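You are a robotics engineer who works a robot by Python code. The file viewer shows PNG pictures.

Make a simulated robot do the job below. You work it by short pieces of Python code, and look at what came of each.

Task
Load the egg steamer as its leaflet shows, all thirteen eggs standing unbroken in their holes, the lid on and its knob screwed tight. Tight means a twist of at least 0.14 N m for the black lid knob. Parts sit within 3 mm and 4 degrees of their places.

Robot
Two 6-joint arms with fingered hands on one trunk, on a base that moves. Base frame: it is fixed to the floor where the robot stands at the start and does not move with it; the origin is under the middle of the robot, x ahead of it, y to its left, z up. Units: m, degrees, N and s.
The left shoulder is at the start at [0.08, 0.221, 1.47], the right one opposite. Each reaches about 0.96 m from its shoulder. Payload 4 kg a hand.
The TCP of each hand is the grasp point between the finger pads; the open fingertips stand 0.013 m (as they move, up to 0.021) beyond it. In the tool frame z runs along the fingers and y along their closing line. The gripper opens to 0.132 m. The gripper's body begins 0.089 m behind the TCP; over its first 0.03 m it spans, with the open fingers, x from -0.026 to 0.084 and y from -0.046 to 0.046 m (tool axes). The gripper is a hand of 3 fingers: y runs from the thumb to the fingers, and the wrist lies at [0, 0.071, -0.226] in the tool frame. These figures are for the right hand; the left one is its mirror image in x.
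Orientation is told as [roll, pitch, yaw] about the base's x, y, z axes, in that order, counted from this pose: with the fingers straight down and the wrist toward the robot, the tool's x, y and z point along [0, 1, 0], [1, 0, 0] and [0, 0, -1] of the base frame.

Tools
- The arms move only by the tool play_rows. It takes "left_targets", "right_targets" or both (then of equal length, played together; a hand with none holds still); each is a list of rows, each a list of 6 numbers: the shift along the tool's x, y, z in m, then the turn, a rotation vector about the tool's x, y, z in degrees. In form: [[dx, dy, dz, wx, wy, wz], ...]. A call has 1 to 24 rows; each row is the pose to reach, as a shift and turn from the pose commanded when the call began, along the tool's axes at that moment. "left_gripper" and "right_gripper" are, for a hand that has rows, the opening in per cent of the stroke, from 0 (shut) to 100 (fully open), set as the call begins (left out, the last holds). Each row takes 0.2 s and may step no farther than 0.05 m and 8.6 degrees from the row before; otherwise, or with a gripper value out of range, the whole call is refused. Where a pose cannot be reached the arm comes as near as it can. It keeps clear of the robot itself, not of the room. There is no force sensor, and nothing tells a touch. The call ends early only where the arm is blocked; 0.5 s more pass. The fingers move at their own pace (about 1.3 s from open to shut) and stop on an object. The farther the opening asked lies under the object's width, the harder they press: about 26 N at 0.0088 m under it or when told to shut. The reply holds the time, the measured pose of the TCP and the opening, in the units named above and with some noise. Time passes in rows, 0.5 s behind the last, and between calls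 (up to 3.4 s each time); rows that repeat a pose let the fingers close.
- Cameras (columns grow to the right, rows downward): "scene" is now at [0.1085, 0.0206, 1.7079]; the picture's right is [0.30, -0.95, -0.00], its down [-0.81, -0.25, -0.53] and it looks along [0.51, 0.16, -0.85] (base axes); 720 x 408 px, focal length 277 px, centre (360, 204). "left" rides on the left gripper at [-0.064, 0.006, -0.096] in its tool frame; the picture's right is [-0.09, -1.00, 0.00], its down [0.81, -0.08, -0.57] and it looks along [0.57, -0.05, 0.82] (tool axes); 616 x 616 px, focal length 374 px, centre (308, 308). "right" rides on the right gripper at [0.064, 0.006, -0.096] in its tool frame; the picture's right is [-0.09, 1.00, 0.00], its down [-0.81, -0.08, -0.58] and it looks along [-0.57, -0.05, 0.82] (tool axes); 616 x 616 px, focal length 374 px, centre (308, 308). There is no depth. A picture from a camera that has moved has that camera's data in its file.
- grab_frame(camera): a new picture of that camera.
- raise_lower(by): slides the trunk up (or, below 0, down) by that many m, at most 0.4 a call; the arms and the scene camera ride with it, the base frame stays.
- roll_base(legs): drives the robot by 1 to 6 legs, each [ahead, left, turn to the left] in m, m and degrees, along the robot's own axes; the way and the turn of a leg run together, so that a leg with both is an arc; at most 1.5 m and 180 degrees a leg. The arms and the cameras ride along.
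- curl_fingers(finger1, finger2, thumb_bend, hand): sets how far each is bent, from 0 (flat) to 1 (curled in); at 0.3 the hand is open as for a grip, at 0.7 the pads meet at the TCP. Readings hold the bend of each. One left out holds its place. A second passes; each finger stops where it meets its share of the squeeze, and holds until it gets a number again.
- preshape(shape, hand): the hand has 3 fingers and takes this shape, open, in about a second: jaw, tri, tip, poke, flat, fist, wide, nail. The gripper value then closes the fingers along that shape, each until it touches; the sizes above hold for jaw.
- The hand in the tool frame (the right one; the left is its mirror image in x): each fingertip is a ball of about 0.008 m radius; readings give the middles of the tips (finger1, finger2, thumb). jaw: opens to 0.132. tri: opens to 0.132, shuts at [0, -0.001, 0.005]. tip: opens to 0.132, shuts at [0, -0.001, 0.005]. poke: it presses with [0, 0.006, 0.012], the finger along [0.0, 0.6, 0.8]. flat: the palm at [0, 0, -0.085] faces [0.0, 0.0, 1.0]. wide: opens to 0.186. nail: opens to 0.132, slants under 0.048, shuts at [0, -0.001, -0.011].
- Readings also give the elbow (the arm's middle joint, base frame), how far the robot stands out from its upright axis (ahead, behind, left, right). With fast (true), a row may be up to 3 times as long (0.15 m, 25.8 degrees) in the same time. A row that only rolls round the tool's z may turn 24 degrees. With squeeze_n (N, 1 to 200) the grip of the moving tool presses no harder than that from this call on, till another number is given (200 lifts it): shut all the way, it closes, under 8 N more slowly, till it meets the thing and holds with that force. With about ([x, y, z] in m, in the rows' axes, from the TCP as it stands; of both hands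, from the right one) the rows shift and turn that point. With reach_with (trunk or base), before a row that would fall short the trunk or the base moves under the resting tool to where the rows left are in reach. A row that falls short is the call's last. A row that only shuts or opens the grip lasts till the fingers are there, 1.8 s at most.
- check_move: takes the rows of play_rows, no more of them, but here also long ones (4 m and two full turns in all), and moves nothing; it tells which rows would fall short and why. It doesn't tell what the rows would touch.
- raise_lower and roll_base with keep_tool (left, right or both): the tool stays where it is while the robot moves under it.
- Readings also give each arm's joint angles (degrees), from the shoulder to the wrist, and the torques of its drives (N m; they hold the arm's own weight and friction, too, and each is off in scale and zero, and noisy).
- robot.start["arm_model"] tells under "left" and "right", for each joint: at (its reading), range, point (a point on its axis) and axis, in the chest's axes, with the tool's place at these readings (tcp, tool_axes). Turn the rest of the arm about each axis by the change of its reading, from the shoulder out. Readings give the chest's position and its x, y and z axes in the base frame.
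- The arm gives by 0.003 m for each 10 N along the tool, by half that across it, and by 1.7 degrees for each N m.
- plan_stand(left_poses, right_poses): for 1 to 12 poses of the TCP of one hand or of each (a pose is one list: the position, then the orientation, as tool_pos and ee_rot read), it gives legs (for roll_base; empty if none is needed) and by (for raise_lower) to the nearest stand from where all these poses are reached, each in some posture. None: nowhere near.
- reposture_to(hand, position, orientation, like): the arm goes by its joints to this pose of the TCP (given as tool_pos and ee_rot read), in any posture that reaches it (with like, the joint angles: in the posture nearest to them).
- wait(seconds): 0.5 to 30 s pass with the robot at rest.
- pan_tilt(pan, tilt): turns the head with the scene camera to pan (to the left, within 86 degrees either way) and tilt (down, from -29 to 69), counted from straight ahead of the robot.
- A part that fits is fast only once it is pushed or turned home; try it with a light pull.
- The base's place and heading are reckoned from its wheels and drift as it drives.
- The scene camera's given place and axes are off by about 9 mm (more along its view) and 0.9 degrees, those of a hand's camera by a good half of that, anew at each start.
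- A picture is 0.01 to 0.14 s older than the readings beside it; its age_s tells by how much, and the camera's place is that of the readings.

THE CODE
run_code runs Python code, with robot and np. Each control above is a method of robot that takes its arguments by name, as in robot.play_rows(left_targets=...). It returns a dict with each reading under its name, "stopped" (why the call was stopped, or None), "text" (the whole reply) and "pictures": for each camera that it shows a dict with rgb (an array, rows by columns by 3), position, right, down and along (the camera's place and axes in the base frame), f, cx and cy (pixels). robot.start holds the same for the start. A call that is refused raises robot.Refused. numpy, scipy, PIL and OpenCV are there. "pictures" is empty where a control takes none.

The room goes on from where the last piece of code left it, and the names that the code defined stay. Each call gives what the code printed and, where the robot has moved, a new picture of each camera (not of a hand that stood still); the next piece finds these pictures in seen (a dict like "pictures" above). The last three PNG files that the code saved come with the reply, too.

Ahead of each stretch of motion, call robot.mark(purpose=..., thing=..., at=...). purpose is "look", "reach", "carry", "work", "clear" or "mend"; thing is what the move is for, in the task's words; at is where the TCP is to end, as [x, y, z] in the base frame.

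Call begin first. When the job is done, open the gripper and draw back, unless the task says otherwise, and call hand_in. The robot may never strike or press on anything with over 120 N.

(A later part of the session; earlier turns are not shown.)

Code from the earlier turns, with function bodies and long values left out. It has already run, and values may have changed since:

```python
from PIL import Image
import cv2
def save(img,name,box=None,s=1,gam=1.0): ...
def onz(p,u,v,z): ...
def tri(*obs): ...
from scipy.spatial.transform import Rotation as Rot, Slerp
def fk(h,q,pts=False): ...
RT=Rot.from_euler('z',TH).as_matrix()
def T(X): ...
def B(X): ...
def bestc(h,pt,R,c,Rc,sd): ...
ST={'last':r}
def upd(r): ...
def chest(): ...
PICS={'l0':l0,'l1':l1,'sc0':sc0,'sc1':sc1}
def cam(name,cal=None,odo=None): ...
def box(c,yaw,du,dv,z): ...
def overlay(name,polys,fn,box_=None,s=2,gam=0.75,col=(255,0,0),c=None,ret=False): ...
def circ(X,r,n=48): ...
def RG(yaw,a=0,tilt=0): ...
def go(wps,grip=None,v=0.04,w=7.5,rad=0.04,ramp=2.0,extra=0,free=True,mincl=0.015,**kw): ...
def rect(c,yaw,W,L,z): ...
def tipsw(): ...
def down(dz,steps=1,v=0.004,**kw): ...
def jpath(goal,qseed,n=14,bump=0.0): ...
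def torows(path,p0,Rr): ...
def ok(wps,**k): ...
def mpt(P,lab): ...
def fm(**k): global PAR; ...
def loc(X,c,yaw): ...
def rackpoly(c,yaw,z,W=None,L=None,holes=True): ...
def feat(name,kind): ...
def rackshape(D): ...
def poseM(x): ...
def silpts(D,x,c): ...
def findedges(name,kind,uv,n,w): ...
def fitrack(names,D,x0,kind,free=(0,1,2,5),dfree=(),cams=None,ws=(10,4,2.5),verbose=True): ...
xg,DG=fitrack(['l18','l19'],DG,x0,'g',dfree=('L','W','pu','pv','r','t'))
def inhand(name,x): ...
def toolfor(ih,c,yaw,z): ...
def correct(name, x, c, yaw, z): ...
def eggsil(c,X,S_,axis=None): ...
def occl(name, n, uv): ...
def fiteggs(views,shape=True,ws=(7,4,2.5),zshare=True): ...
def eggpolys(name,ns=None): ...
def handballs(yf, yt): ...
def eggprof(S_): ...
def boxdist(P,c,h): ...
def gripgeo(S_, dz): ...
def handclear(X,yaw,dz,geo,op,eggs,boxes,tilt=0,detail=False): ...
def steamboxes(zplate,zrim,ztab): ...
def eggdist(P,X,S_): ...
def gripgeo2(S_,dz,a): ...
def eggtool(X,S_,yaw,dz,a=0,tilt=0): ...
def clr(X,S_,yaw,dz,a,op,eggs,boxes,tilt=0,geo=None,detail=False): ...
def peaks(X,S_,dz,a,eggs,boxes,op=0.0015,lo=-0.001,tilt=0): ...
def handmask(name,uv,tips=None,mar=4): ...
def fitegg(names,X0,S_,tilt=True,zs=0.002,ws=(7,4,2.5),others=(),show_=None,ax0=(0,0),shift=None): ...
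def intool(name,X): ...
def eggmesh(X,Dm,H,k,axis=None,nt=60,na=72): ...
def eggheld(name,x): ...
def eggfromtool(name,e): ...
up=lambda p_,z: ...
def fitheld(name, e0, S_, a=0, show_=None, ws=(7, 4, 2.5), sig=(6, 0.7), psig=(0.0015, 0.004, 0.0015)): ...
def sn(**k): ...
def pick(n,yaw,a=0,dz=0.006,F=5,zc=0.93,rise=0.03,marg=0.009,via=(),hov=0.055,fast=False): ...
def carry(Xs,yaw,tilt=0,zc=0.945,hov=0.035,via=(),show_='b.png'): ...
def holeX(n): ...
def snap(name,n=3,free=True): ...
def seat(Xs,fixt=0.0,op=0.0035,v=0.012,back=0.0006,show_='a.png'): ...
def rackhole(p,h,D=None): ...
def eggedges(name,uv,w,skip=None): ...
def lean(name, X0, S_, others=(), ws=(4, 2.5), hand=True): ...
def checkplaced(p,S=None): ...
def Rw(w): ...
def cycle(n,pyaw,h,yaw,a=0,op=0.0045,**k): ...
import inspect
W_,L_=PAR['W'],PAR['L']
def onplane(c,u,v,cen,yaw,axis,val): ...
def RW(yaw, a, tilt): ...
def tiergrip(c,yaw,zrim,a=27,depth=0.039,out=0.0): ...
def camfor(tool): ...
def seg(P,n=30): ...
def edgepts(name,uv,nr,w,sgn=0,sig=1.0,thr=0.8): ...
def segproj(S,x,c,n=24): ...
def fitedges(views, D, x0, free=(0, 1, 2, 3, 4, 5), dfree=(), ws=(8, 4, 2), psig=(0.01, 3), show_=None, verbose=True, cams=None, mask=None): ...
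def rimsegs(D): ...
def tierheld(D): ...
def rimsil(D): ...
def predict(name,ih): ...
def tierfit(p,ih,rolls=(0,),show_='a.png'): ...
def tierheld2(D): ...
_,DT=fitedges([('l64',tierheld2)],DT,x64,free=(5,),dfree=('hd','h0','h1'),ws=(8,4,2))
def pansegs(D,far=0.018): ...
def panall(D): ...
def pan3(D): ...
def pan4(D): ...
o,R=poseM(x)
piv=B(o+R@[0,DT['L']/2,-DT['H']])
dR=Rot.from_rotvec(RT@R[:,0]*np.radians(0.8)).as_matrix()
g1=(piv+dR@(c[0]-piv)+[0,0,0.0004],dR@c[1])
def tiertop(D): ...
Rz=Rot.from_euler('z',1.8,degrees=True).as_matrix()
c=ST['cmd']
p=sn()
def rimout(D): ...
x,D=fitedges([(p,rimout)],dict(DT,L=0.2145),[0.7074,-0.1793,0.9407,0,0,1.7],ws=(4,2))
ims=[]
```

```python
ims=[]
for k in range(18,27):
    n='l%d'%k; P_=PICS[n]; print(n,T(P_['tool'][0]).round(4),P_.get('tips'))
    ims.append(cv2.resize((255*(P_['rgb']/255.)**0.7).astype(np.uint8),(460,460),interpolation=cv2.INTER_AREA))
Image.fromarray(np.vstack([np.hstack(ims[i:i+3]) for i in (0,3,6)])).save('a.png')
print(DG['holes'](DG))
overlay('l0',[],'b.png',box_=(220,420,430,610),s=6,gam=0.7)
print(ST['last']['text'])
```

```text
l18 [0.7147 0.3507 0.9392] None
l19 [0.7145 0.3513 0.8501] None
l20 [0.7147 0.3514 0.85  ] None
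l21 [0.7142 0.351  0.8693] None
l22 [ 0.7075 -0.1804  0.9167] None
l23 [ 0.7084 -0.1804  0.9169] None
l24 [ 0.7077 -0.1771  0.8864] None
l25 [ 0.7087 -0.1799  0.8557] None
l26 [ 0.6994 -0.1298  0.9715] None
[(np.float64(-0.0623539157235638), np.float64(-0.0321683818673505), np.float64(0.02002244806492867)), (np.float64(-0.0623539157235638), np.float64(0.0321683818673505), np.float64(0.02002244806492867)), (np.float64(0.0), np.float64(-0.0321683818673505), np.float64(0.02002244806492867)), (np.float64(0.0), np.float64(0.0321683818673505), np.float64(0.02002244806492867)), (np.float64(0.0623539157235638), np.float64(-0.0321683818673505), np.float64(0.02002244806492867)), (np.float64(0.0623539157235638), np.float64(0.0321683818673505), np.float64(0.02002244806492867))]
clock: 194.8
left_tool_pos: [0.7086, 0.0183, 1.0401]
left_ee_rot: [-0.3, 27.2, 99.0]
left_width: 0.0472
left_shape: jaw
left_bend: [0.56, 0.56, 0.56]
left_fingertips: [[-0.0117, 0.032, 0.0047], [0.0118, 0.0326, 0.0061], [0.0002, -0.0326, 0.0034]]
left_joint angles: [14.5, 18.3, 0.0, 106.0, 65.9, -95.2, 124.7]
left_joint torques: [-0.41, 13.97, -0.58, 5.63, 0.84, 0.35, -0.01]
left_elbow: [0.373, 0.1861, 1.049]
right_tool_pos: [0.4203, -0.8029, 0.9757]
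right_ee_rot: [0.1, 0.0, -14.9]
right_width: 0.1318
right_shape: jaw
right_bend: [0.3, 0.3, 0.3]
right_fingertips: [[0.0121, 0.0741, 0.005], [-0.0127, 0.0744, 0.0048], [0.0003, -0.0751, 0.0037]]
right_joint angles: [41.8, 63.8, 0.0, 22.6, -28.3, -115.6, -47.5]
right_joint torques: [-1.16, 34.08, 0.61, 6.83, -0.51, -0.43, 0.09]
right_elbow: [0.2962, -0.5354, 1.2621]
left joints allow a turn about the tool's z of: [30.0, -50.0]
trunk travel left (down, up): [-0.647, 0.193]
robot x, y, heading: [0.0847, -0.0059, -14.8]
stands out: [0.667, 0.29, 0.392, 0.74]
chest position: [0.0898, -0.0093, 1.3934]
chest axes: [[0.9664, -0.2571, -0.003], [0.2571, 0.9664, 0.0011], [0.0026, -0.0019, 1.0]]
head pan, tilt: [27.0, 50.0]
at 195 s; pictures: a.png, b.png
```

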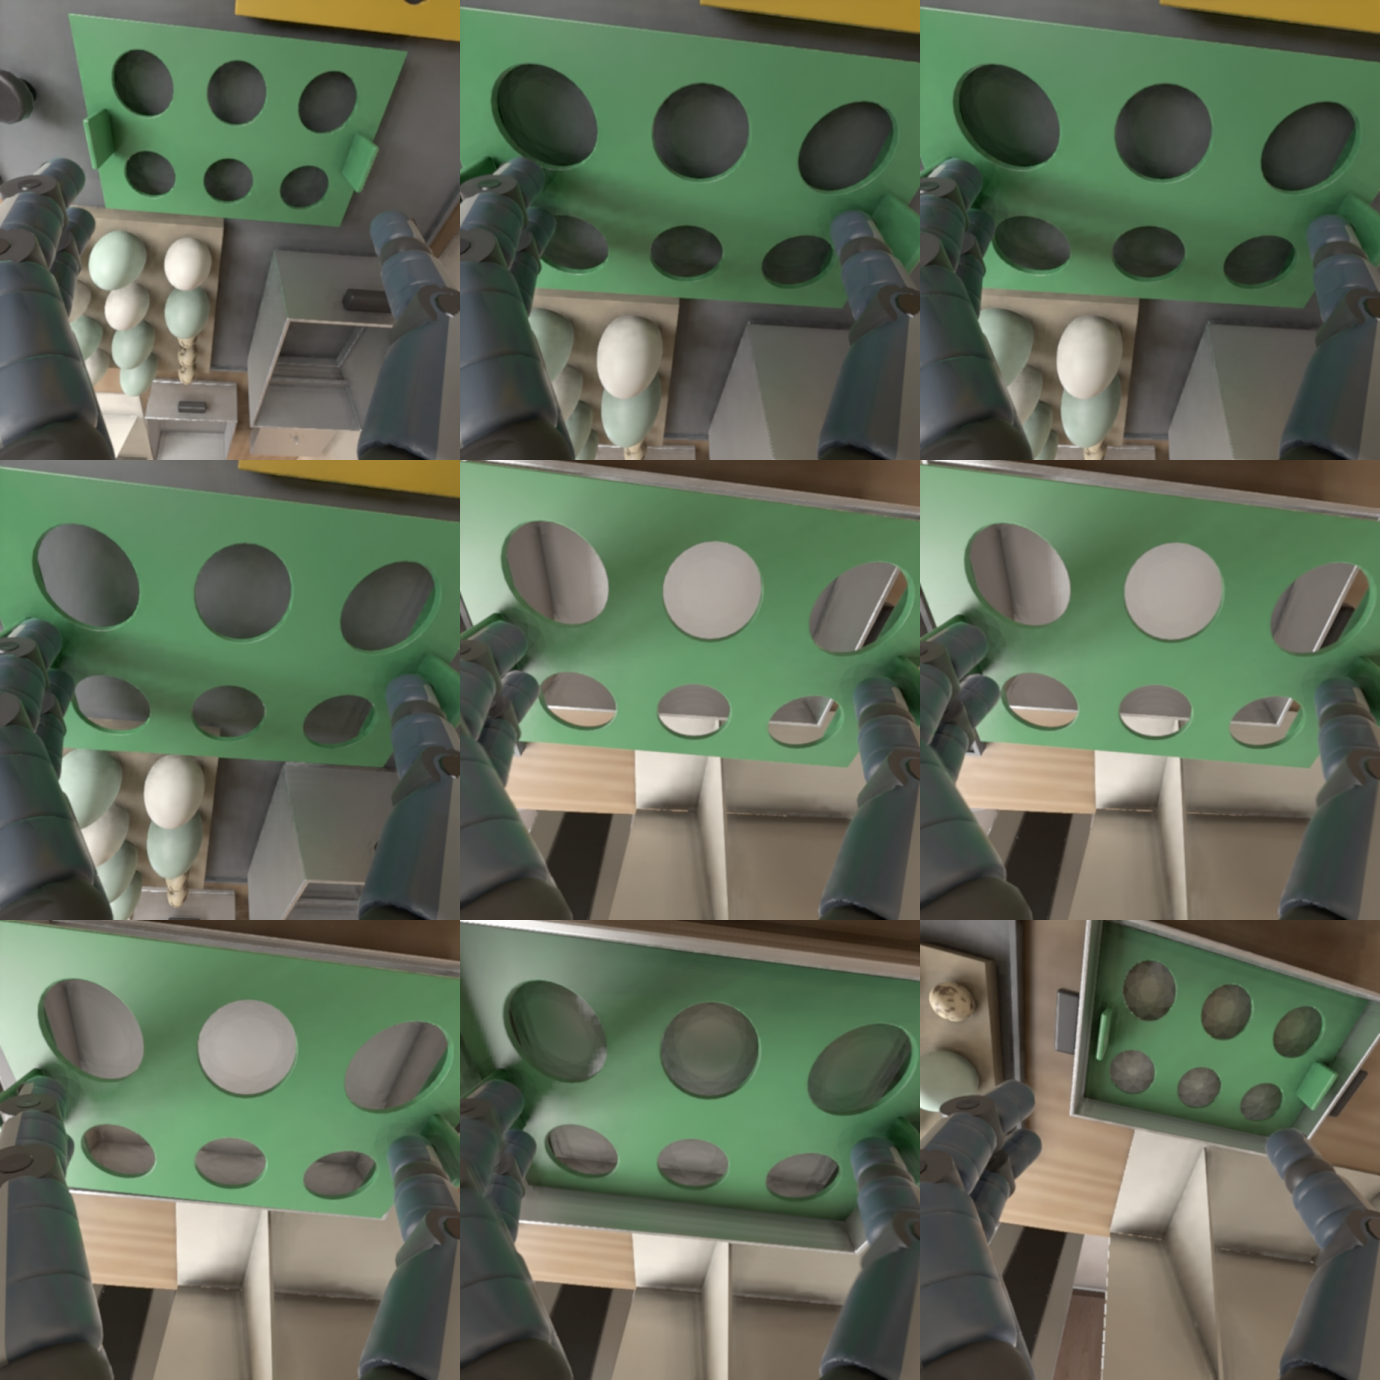

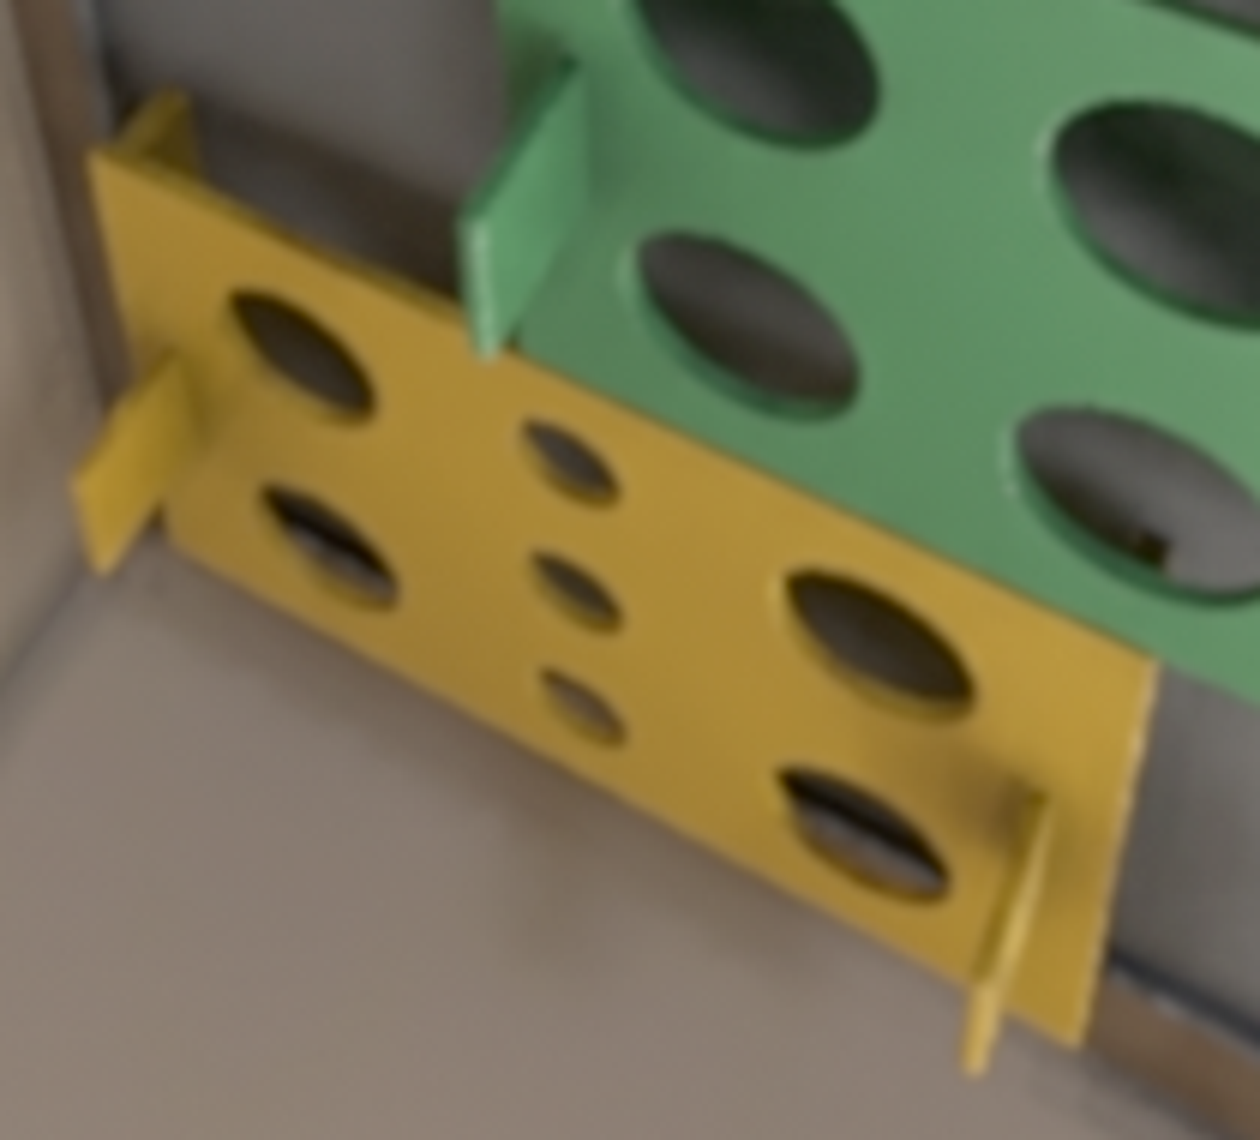

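```python
DY=dict(DG); DY.update(r=0.0185,rq=0.0105,pq=0.042,pu=0.0605,pv=0.032)
DY['holes']=lambda D:[(a*D['pu'],b*D['pv'],D['r']) for a in(-1,1) for b in(-1,1)]+[(0,b*D['pq'],D['rq']) for b in(-1,0,1)]
c0=cam('l0'); px=lambda u,v:(220+u/6,420+v/6)
for z in (0.822,0.826,0.83): print(z,[onz(c0,*px(*q_),z)[:2].round(4) for q_ in ((92,150),(1158,662),(1080,1048),(172,545))])
c18=cam('l18'); print([onz(c18,631/2,38/2,z).round(4) for z in (0.822,0.826,0.83)])
print(tri((c0,*px(1158,662)),(c18,631/2,38/2)))
def rackpolys(D,x):
    o,R=poseM(x); P=[np.array([[a*D['L']/2,b*D['W']/2,0] for a,b in((-1,1),(1,1),(1,-1),(-1,-1),(-1,1))])]+[circ([a,b,0],r_) for a,b,r_ in D['holes'](D)]
    return sum([seg(list(P[0]@R.T+o))],[])+[p_@R.T+o for p_ in P[1:]]
xy,_=fitrack(['l0','l18'],DY,[0.807,0.493,0.826,0,0,1.7],'y',free=(0,1,2,3,5),ws=(10,5,2.5))
overlay('l0',rackpolys(DY,xy),'a.png',box_=(220,420,430,610),s=6,gam=0.7)
cc,Rc=chest(); q0=ST['last']['left_joint angles']
for yaw in (181.7,1.7):
  for z in (0.845,0.935,1.0):
    print(yaw,z,bestc('left',np.array([*xy[:2],z]),RG(yaw),cc,Rc,[q0,[30,40,0,50,0,-90,-150],[30,40,0,50,0,-90,150],[30,40,0,50,0,-90,0]]))
```

```text
0.822 [array([0.9144, 0.4387]), array([0.7053, 0.435 ]), array([0.7008, 0.5703]), array([0.9113, 0.5765])]
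0.826 [array([0.9103, 0.4316]), array([0.7052, 0.4279]), array([0.7009, 0.5606]), array([0.9073, 0.5667])]
0.83 [array([0.9062, 0.4244]), array([0.7051, 0.4208]), array([0.7009, 0.5509]), array([0.9033, 0.5568])]
[array([0.7057, 0.426 , 0.822 ]), array([0.7057, 0.4258, 0.826 ]), array([0.7056, 0.4257, 0.83  ])]
(array([0.7054, 0.4258, 0.8272]), [0.0002, 0.0002])
rack [ 0.8053  0.4949  0.8287 -1.3408  0.      1.6586] {} n 174 mad 0.28
181.7 0.845 (array([ 55.9731,  36.8953,   0.    ,  51.7824,  24.525 , -55.9285, 139.7349]), 1.3091919359444218e-13)
181.7 0.935 (array([ 55.9681,  36.853 ,   0.    ,  66.8838,  21.4874, -69.8043, 146.3394]), 1.4870018763671428e-13)
181.7 1.0 (array([ 55.9646,  39.2716,   0.    ,  73.663 ,  20.5434, -78.3914, 149.7698]), 1.780456575341045e-13)
1.7 0.845 (array([ 50.0642,  59.244 ,   0.    ,  12.1221, -16.9676, -96.8631, -24.4552]), 13.62828752299021)
1.7 0.935 (array([  49.9628,   66.1201,    0.    ,   12.1218,  -17.7724, -108.5035,  -27.3357]), 7.0199175336400685)
1.7 1.0 (array([  49.9393,   71.9326,    0.    ,   10.3522,  -18.5511, -115.    ,  -29.2294]), 3.6037837681433467)
at 195 s; pictures: a.png
```

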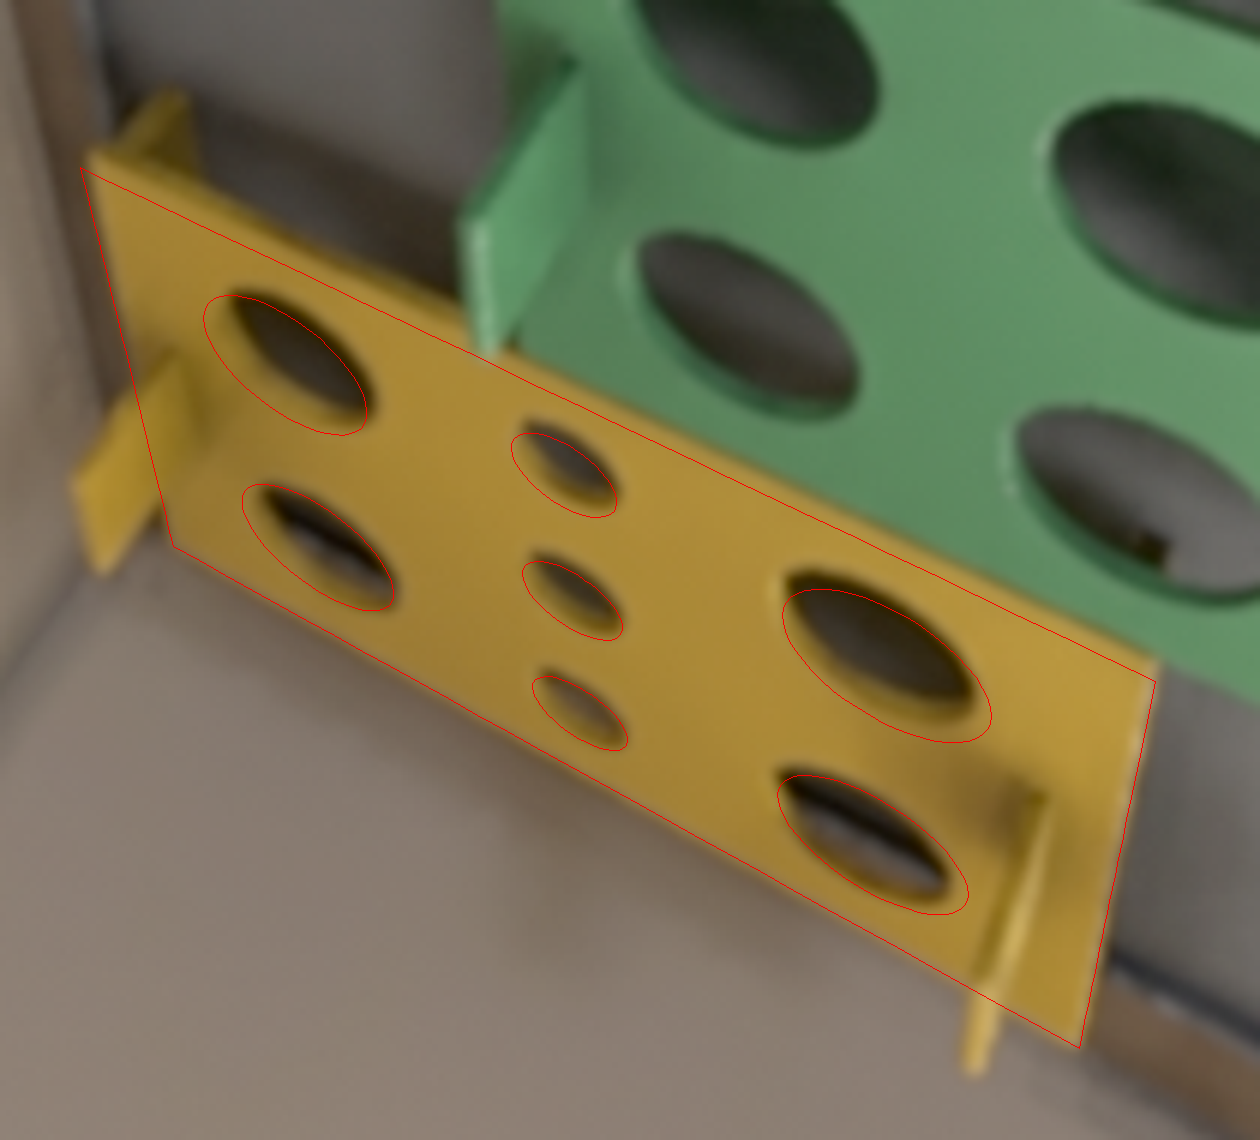

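```python
print(onz(cam('scD'),230,194,0.80),onz(cam('scD'),203,255,0.80),onz(c0,475/2,1025/2,0.80), onz(c0,470/2,1030/2,0.80))
cs=cam('scD'); overlay('scD',rackpolys(DY,xy),'a.png',box_=(180,140,330,310),s=7)
for z in (0.845,0.935):
    q,e=bestc('left',np.array([*xy[:2],z]),RG(181.7),cc,Rc,[[56,37,0,52,24,-56,140]]); p_,R_,P_=fk('left',q,True); print(T(P_@Rc.T+cc).round(3))
overlay('l0',[],'b.png',box_=(100,380,500,616),s=3,gam=0.7)
```

```text
[0.9718 0.6292 0.8   ] [0.6655 0.6107 0.8   ] [0.9582 0.6562 0.8   ] [0.965  0.6693 0.8   ]
[[0.24  0.159 1.497]
 [0.24  0.159 1.394]
 [0.297 0.196 1.304]
 [0.452 0.302 1.116]
 [0.542 0.362 1.076]
 [0.735 0.493 1.071]
 [0.78  0.494 1.017]]
[[0.24  0.159 1.497]
 [0.24  0.159 1.394]
 [0.296 0.196 1.304]
 [0.452 0.302 1.116]
 [0.548 0.366 1.105]
 [0.735 0.493 1.161]
 [0.78  0.494 1.107]]
at 195 s; pictures: a.png, b.png
```

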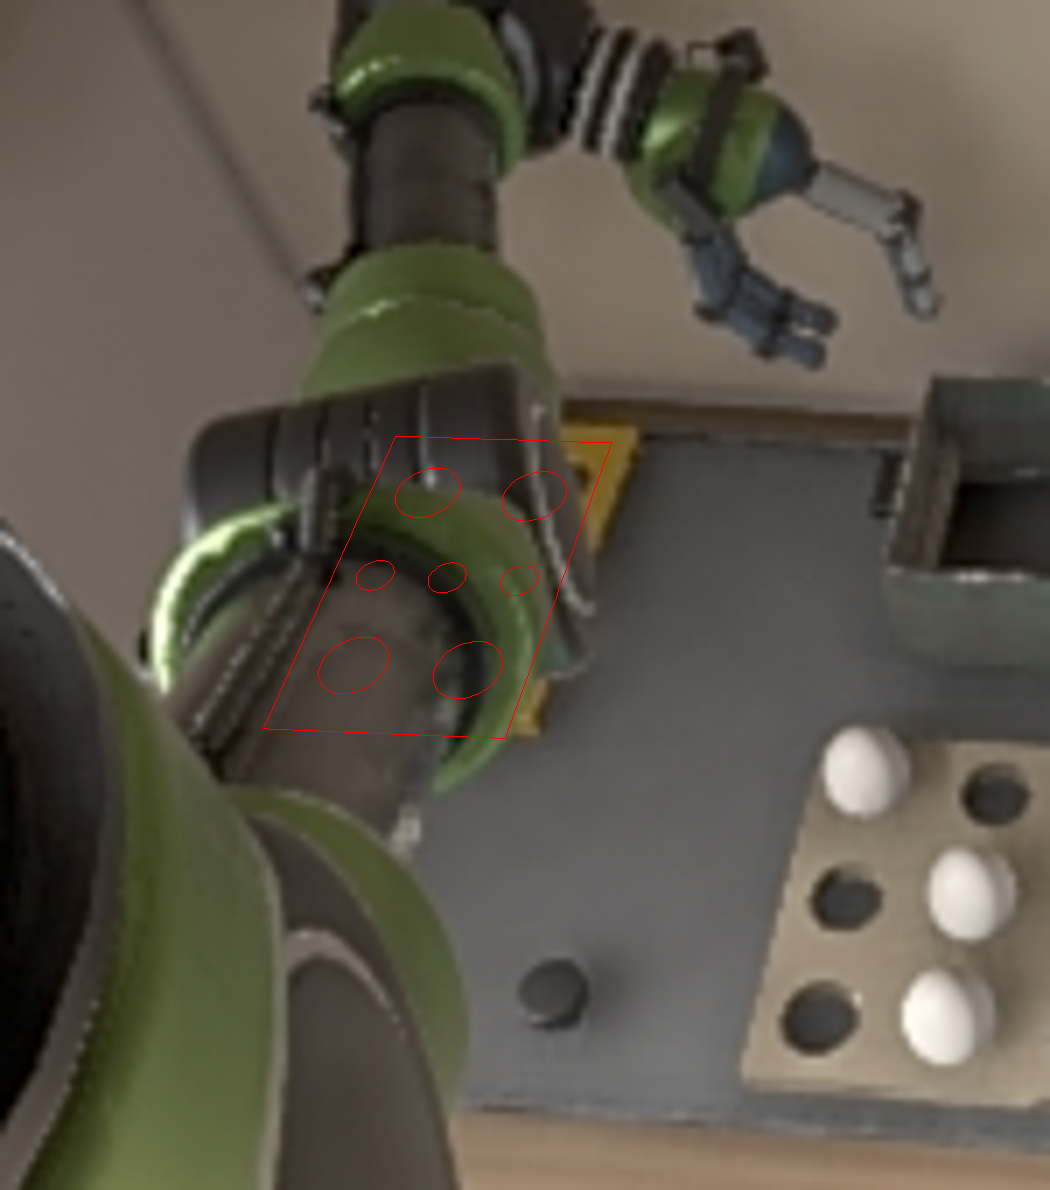

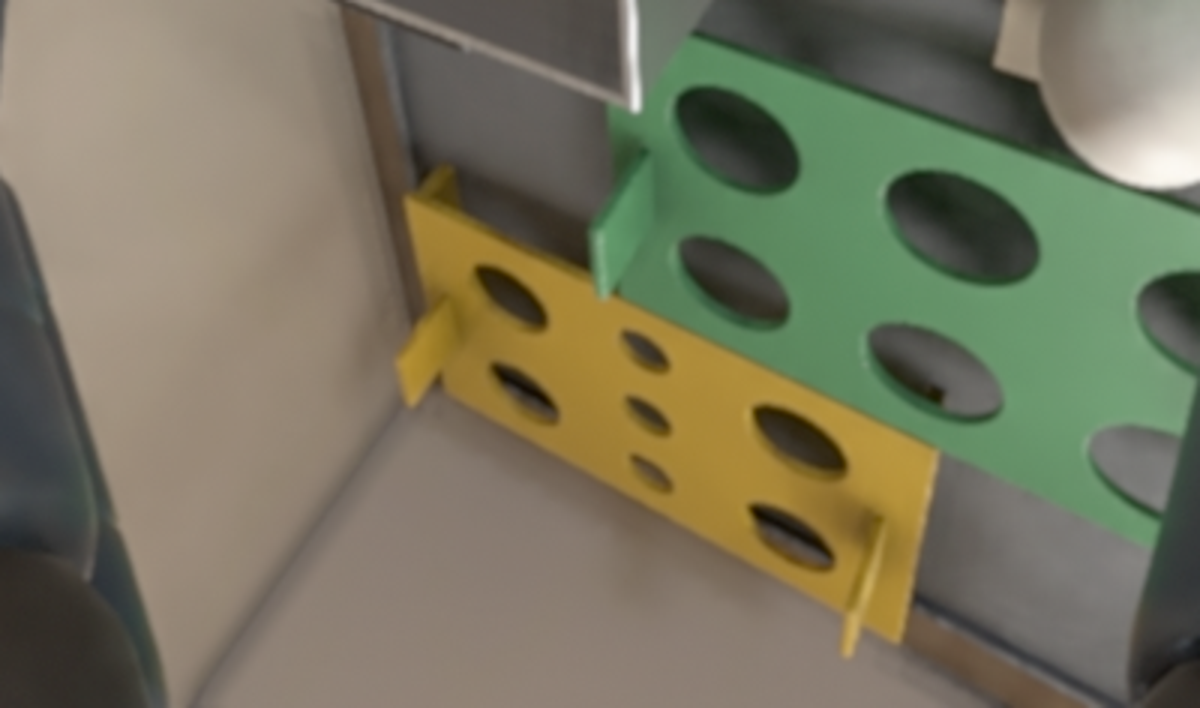

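```python
c=ST['cmd']; H=(B([0.8055,0.4935,0.925]),RG(181.7))
robot.mark(purpose='reach',thing='yellow rack',at=list(map(float,B([0.8055,0.4935,0.846]))))
Wp=[(B([0.785,0.37,0.985]),RG(175,2)),H]
assert ok(Wp,v=0.045,rad=0.07)
r=go(Wp,v=0.045,w=8,rad=0.07,ramp=2.5,grip=96)
p=sn(); print(p,r['left_bend'])
xy,DY=fitrack([p],DY,[0.8055,0.4935,0.827,0,0,1.7],'y',free=(0,1,2,5),dfree=('pu','pv','r','rq','pq'),ws=(12,6,2.5))
x2,_=fitrack([p],DY,xy,'y',free=(0,1,2,3,4,5),dfree=('W',),ws=(4,2.5))
overlay(p,rackpolys(DY,xy),'a.png',s=2,gam=0.7)
```

```text
rows 17 err 0.0 leaflet clear 0.147 jump 8 qend [ 56.  37.   0.  66.  22. -69. 146.] min [ 15.  16.   0.  66.  21. -95. 125.] max [ 56.  37.   0. 111.  65. -69. 152.]
t 199.5 TCP(table) [0.8072 0.4931 0.9264] rpy(table) [   0.1   -0.3 -178.2] w 0.1254 q [56.0, 36.5, 0.0, 66.4, 21.7, -69.1, 146.0] chest z 1.3936
  meas-cmd mm [ 1.7 -0.4  1.4] deg [-0.11  0.3   0.1 ] tips [[-0.0117, 0.0714, 0.0052], [0.0114, 0.0722, 0.0047], [-0.0005, -0.072, 0.004]] tq [-1.1, 19.12, -0.49, 7.11, 0.27, 0.3, 0.0]
l73 [0.32, 0.31, 0.32]
rack [0.806  0.4941 0.8266 0.     0.     1.6809] {'pu': np.float64(0.0584), 'pv': np.float64(0.0321), 'r': np.float64(0.0183), 'rq': np.float64(0.0108), 'pq': np.float64(0.0411)} n 258 mad 0.22
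rack [ 0.8059  0.494   0.8265  0.1386 -0.2472  1.7286] {'W': np.float64(0.1329)} n 261 mad 0.02
at 200 s; pictures: scene, left, a.png
```

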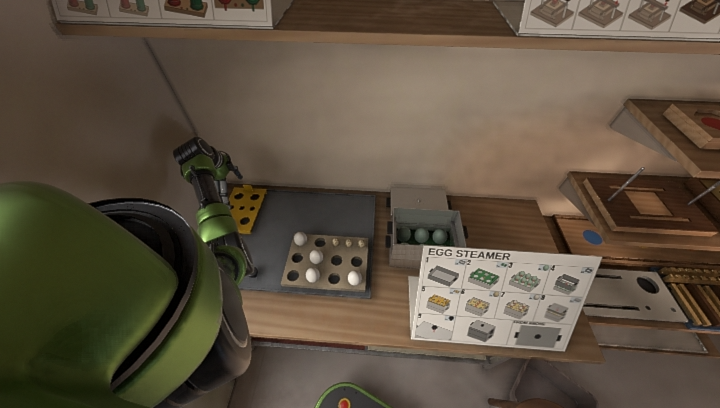

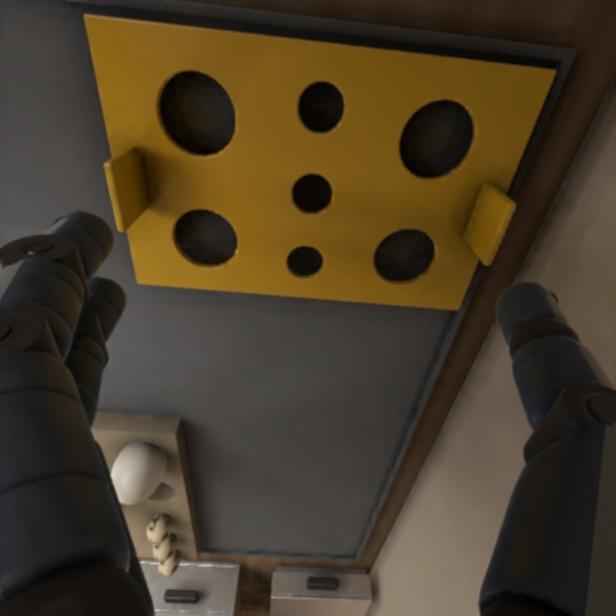

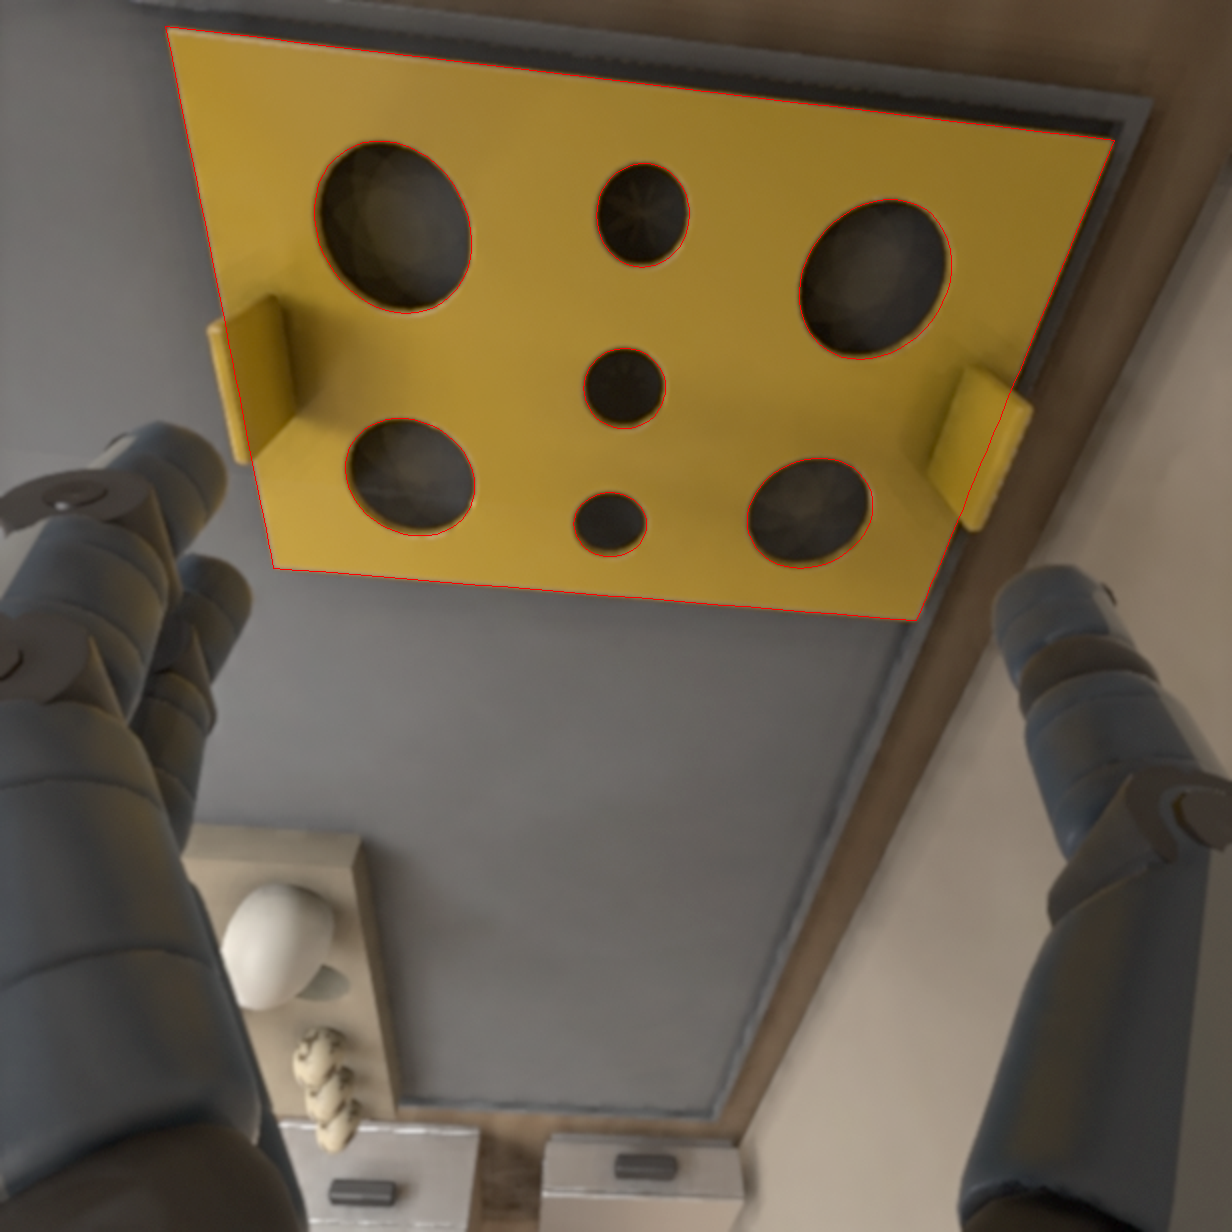

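```python
c73=cam('l73'); Rz=Rot.from_euler('z',xy[5],degrees=True).as_matrix()
print('tab feet',[((onz(c73,u/2,v/2,xy[2])-xy[:3])@Rz).round(4) for u,v in ((278,296),(298,415),(962,372),(930,478))])
print('tab tops',[onplane(c73,u/2,v/2,xy[:2],xy[5],0,s*0.090)-[0,0,xy[2]] for u,v,s in ((213,328,-1),(243,461,-1),(1027,406,1),(974,528,1))])
tp,tR=PICS['l73']['tool']; c=ST['cmd']; goal=B(xy[:3]+[0,0,0.0185]); d=goal-tp; R=RG(180+xy[5])@tR.T@c[1]; print(T(d))
r=go([(c[0]+[d[0],d[1],-0.03],R),(c[0]+d,R)],v=0.022,rad=0.01)
p=sn(); xr,_=fitrack([p],DY,xy,'y',free=(0,1,2,5),ws=(8,4,2.5)); print(p,'rack in hand',(inhand(p,xr)[0]*1000).round(1))
```

```text
tab feet [array([-0.088,  0.015,  0.   ]), array([-0.0877, -0.0156,  0.    ]), array([0.0876, 0.0134, 0.    ]), array([ 0.0895, -0.0168,  0.    ])]
tab tops [array([-0.09  ,  0.0155,  0.0318]), array([-0.09  , -0.0155,  0.0308]), array([0.09  , 0.0157, 0.0308]), array([ 0.09  , -0.016 ,  0.0306])]
[-0.0008  0.0006 -0.0811]
rows 6 err 0.0 leaflet clear 0.399 jump 3 qend [ 56.  36.   0.  54.  24. -57. 140.] min [ 56.  36.   0.  54.  21. -69. 140.] max [ 56.  36.   0.  66.  24. -57. 146.]
t 201.2 TCP(table) [0.8044 0.4939 0.8453] rpy(table) [   0.     0.2 -178.2] w 0.1254 q [56.2, 36.0, 0.0, 53.6, 24.7, -56.6, 139.8] chest z 1.3936
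  meas-cmd mm [-0.7 -0.2  1. ] deg [-0.   -0.09  0.17] tips [[-0.0117, 0.0714, 0.0052], [0.0114, 0.0722, 0.0047], [-0.0005, -0.072, 0.004]] tq [-1.11, 19.21, -0.35, 6.61, 0.43, 0.44, -0.06]
rack [0.8055 0.4941 0.8267 0.     0.     1.6367] {} n 209 mad 0.24
l74 rack in hand [ 0.3 -0.7 18.5]
at 201 s; pictures: scene, left
```

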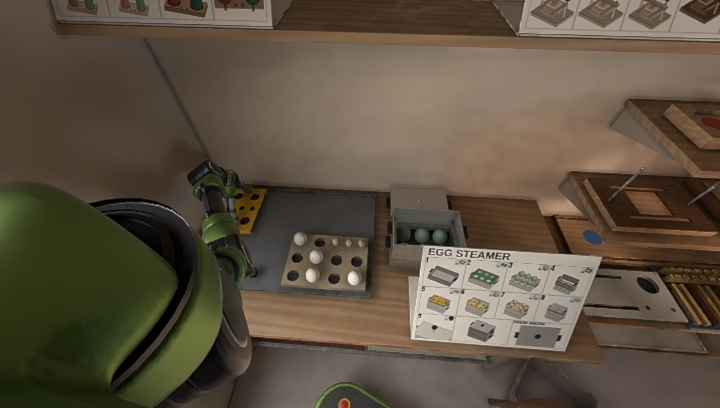

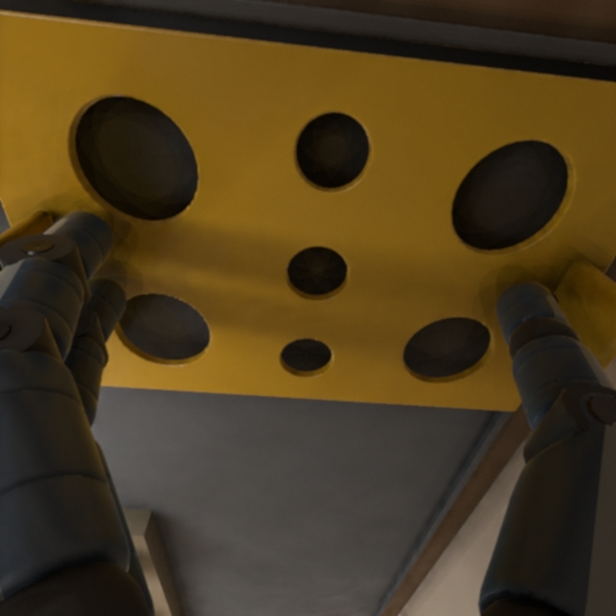

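```python
r=upd(robot.curl_fingers(finger1=0.275,finger2=0.275,thumb_bend=0.275,hand='left'))
print(r['left_width'],r['left_bend'],r['left_fingertips'],r['left_shape']); p=sn(); save(PICS[p]['rgb'],'a.png',s=1.5,gam=0.6)
```

```text
0.1406 [0.27, 0.26, 0.28] [[-0.0121, 0.0775, 0.0034], [0.0114, 0.0776, 0.004], [0.0001, -0.0776, 0.0029]] fingers
at 202 s; pictures: scene, left, a.png
```

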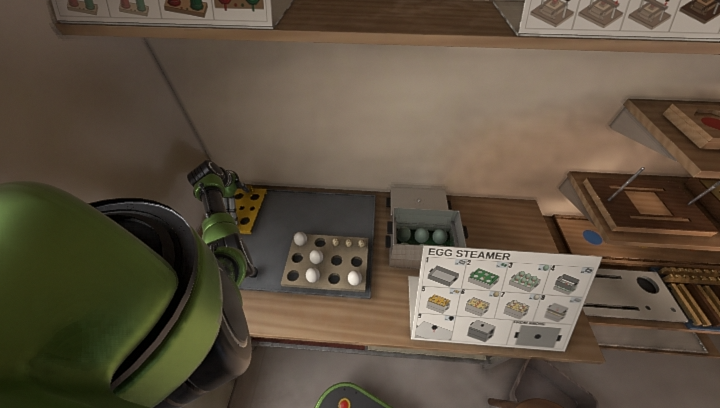

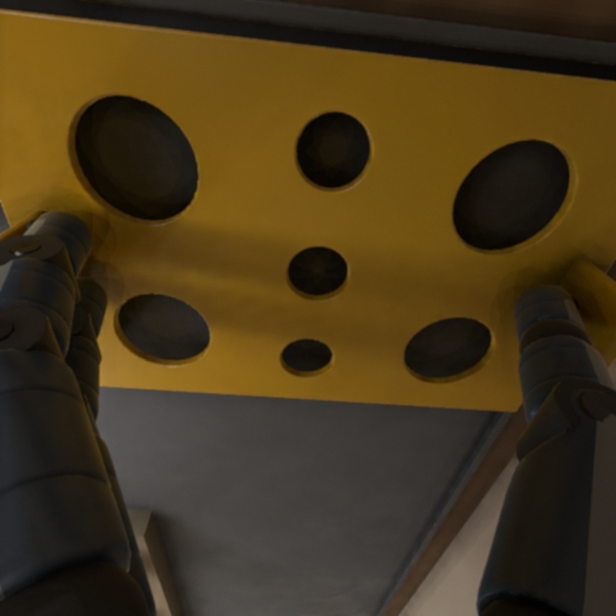

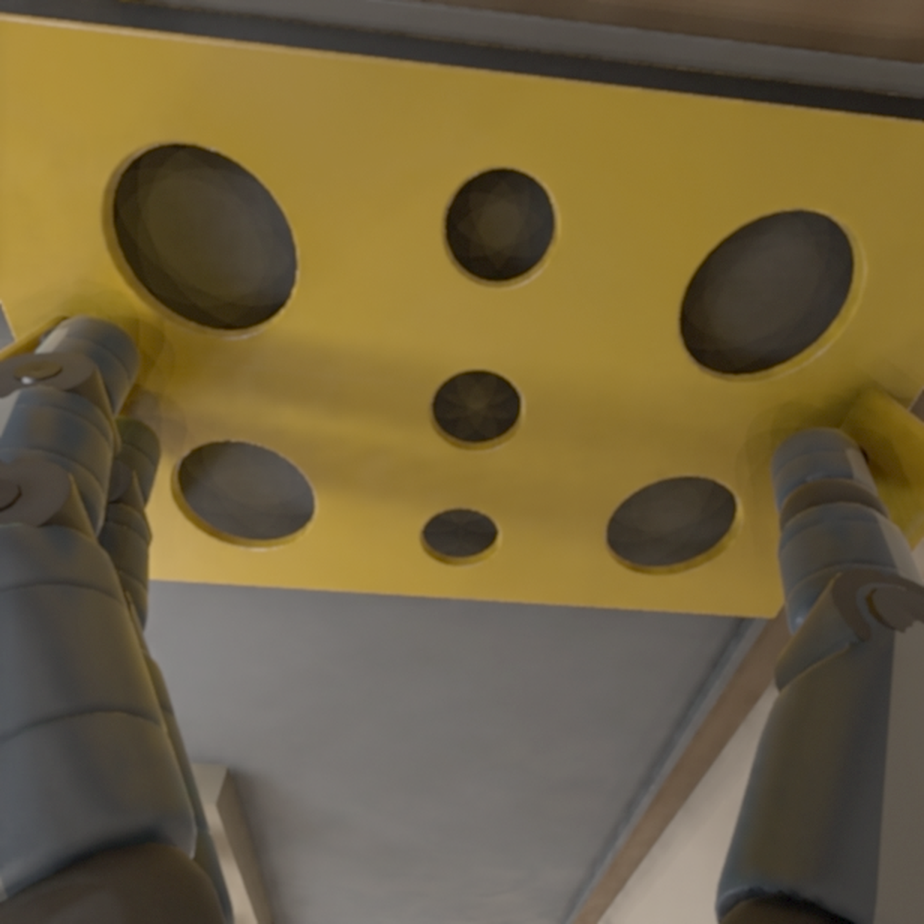

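```python
r=upd(robot.curl_fingers(finger1=0.225,finger2=0.225,thumb_bend=0.225,hand='left'))
print(r['left_width'],r['left_bend'],r['left_fingertips'],r['left_shape']); p=sn(); save(PICS[p]['rgb'],'a.png',s=1.5,gam=0.6)
xr,_=fitrack([p],DY,xy,'y',free=(0,1,2,3,4,5),ws=(8,4,2.5)); IR=inhand(p,xr); print(p,'rack in hand',(IR[0]*1000).round(1))
```

```text
0.1425 [0.26, 0.26, 0.25] [[-0.0117, 0.0777, 0.0038], [0.0118, 0.0781, 0.0036], [0.0004, -0.079, 0.0032]] fingers
rack [ 0.8051  0.4942  0.8269 -0.0179  0.0133  1.6245] {} n 219 mad 0.25
l76 rack in hand [ 0.1 -0.5 18.1]
at 203 s; pictures: scene, a.png
```

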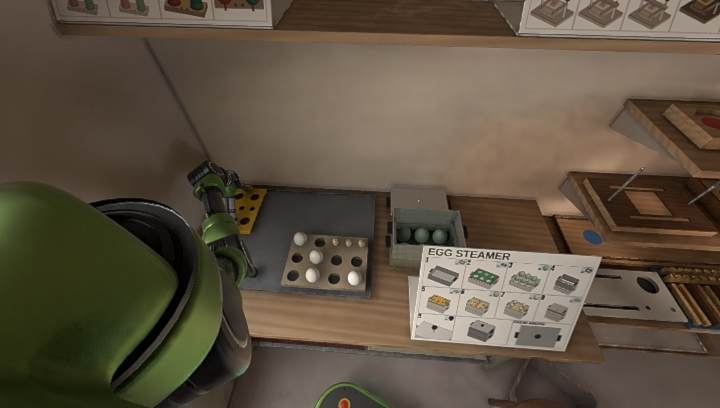

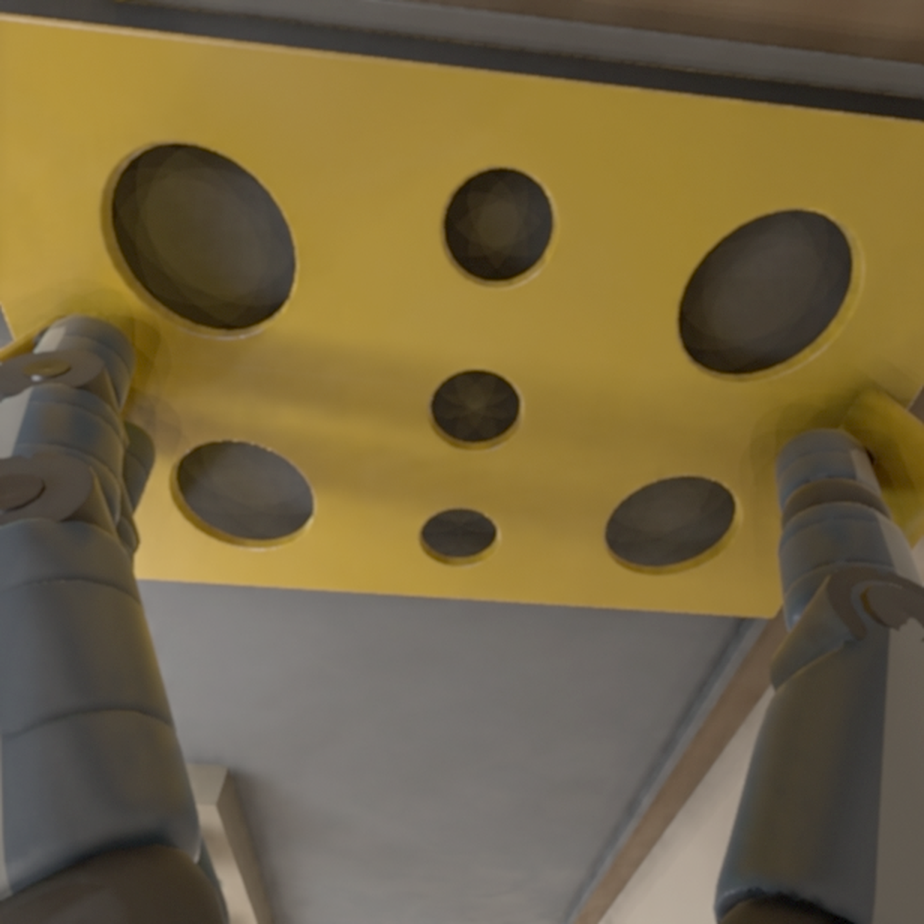

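```python
robot.mark(purpose='carry',thing='yellow rack',at=list(map(float,B([0.7077,-0.18,0.929]))))
def rackin(p,IR,ws=(10,5,2.5)):
    x,_=fitrack([p],DY,predict(p,IR),'y',free=(0,1,2,3,4,5),ws=ws); ih=inhand(p,x)
    print('  in hand',(ih[0]*1000).round(1),'turn',Rot.from_matrix(IR0[1].T@ih[1]).as_rotvec(degrees=True).round(2),ST['last']['left_bend']); return x,ih
IR0=IR
c=ST['cmd']; r=go([(c[0]+[0,0,0.02],c[1])],v=0.008,free=False)
p=sn(); x,IR=rackin(p,IR)
```

```text
rows 5 err 0.0 leaflet clear 0.399 jump 1 qend [ 56.  36.   0.  58.  23. -60. 142.] min [ 56.  36.   0.  54.  23. -60. 141.] max [ 56.  36.   0.  58.  24. -57. 142.]
t 204.6 TCP(table) [0.8029 0.4937 0.8654] rpy(table) [   0.     0.2 -178.2] w 0.1425 q [56.3, 35.4, 0.0, 57.9, 23.8, -60.0, 141.5] chest z 1.3936
  meas-cmd mm [-2.1 -0.2  0.9] deg [-0.   -0.07  0.13] tips [[-0.0124, 0.0774, 0.0051], [0.0126, 0.0768, 0.0053], [-0.0002, -0.0799, 0.0023]] tq [-1.18, 20.54, -0.29, 7.28, 0.33, 0.32, 0.0]
rack [ 0.8057  0.4938  0.8472  0.4903 -0.6744  1.6396] {} n 263 mad 0.52
  in hand [ 0.1 -1.6 18.1] turn [ 0.54 -0.67  0.  ] [0.27, 0.27, 0.26]
at 205 s; pictures: scene, left
```

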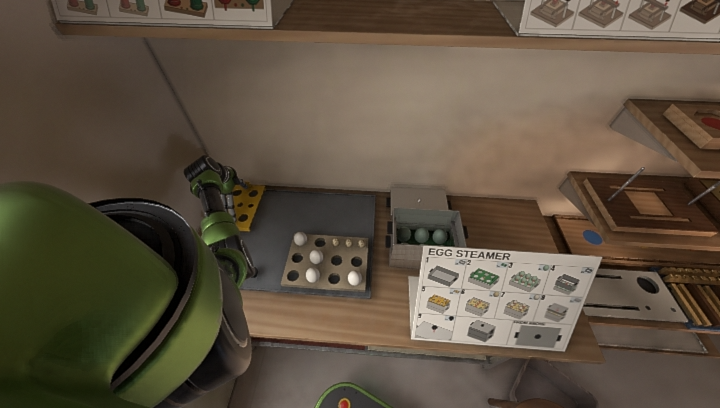

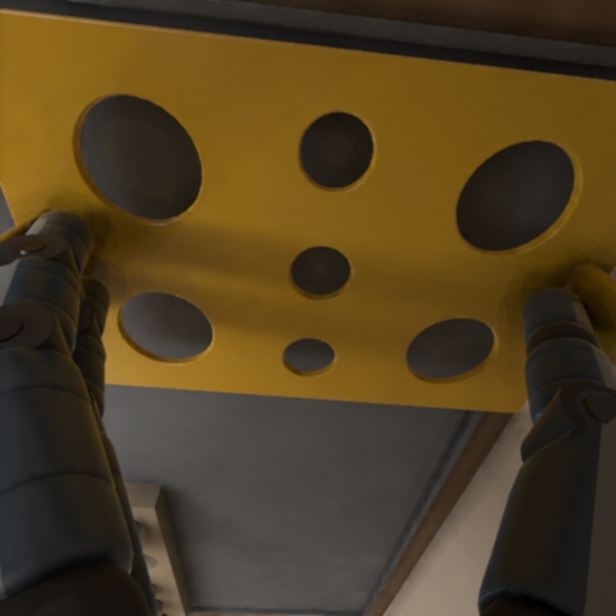

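```python
TCc=np.array([0.7076,-0.1795]); TYc=1.75
goal=toolfor(IR,TCc,TYc-90,0.969); c=ST['cmd']
Wp=[(B([0.795,0.46,0.925]),RG(181.0)),(B([0.725,0.06,1.005]),RG(100)),(goal[0]+[0,0,0.016],goal[1]),goal]
assert ok(Wp,v=0.045,w=8,rad=0.04,ramp=3)
r=go(Wp,v=0.045,w=8,rad=0.04,ramp=3)
p=sn(); x,IR=rackin(p,IR,ws=(16,8,4,2.5)); print(p)
overlay(p,rackpolys(DY,x)+seg(rect(TCc,TYc,0.1435,0.2155,0.9407))+seg(rect(TCc,TYc,0.1375,0.2095,0.9407)),'a.png',s=2,gam=0.7)
```

```text
rows 21 err 0.0 leaflet clear 0.086 jump 8 qend [ -8.  30.   0.  89.  33. -95. 132.] min [  -8.   20.    0.   60.   21. -109.  126.] max [ 56.  35.   0. 105.  41. -62. 147.]
t 210.3 TCP(table) [ 0.7049 -0.1772  0.9851] rpy(table) [ 0.7 -0.6 91.7] w 0.1425 q [-7.9, 28.7, 0.0, 90.1, 33.3, -94.8, 131.8] chest z 1.3931
  meas-cmd mm [-2.9  0.8 -2. ] deg [ 0.06  0.25 -0.12] tips [[-0.0121, 0.0754, 0.0059], [0.0117, 0.0739, 0.0064], [0.0006, -0.082, 0.0009]] tq [-0.36, 18.31, -0.34, 6.75, 0.55, 0.27, -0.05]
rack [  0.7052  -0.1818   0.9672   0.5722  -1.1965 -88.1479] {} n 250 mad 0.7
  in hand [-0.3 -4.3 18.3] turn [ 1.32 -1.89  0.2 ] [0.29, 0.29, 0.15]
l78
at 210 s; pictures: scene, left, a.png
```

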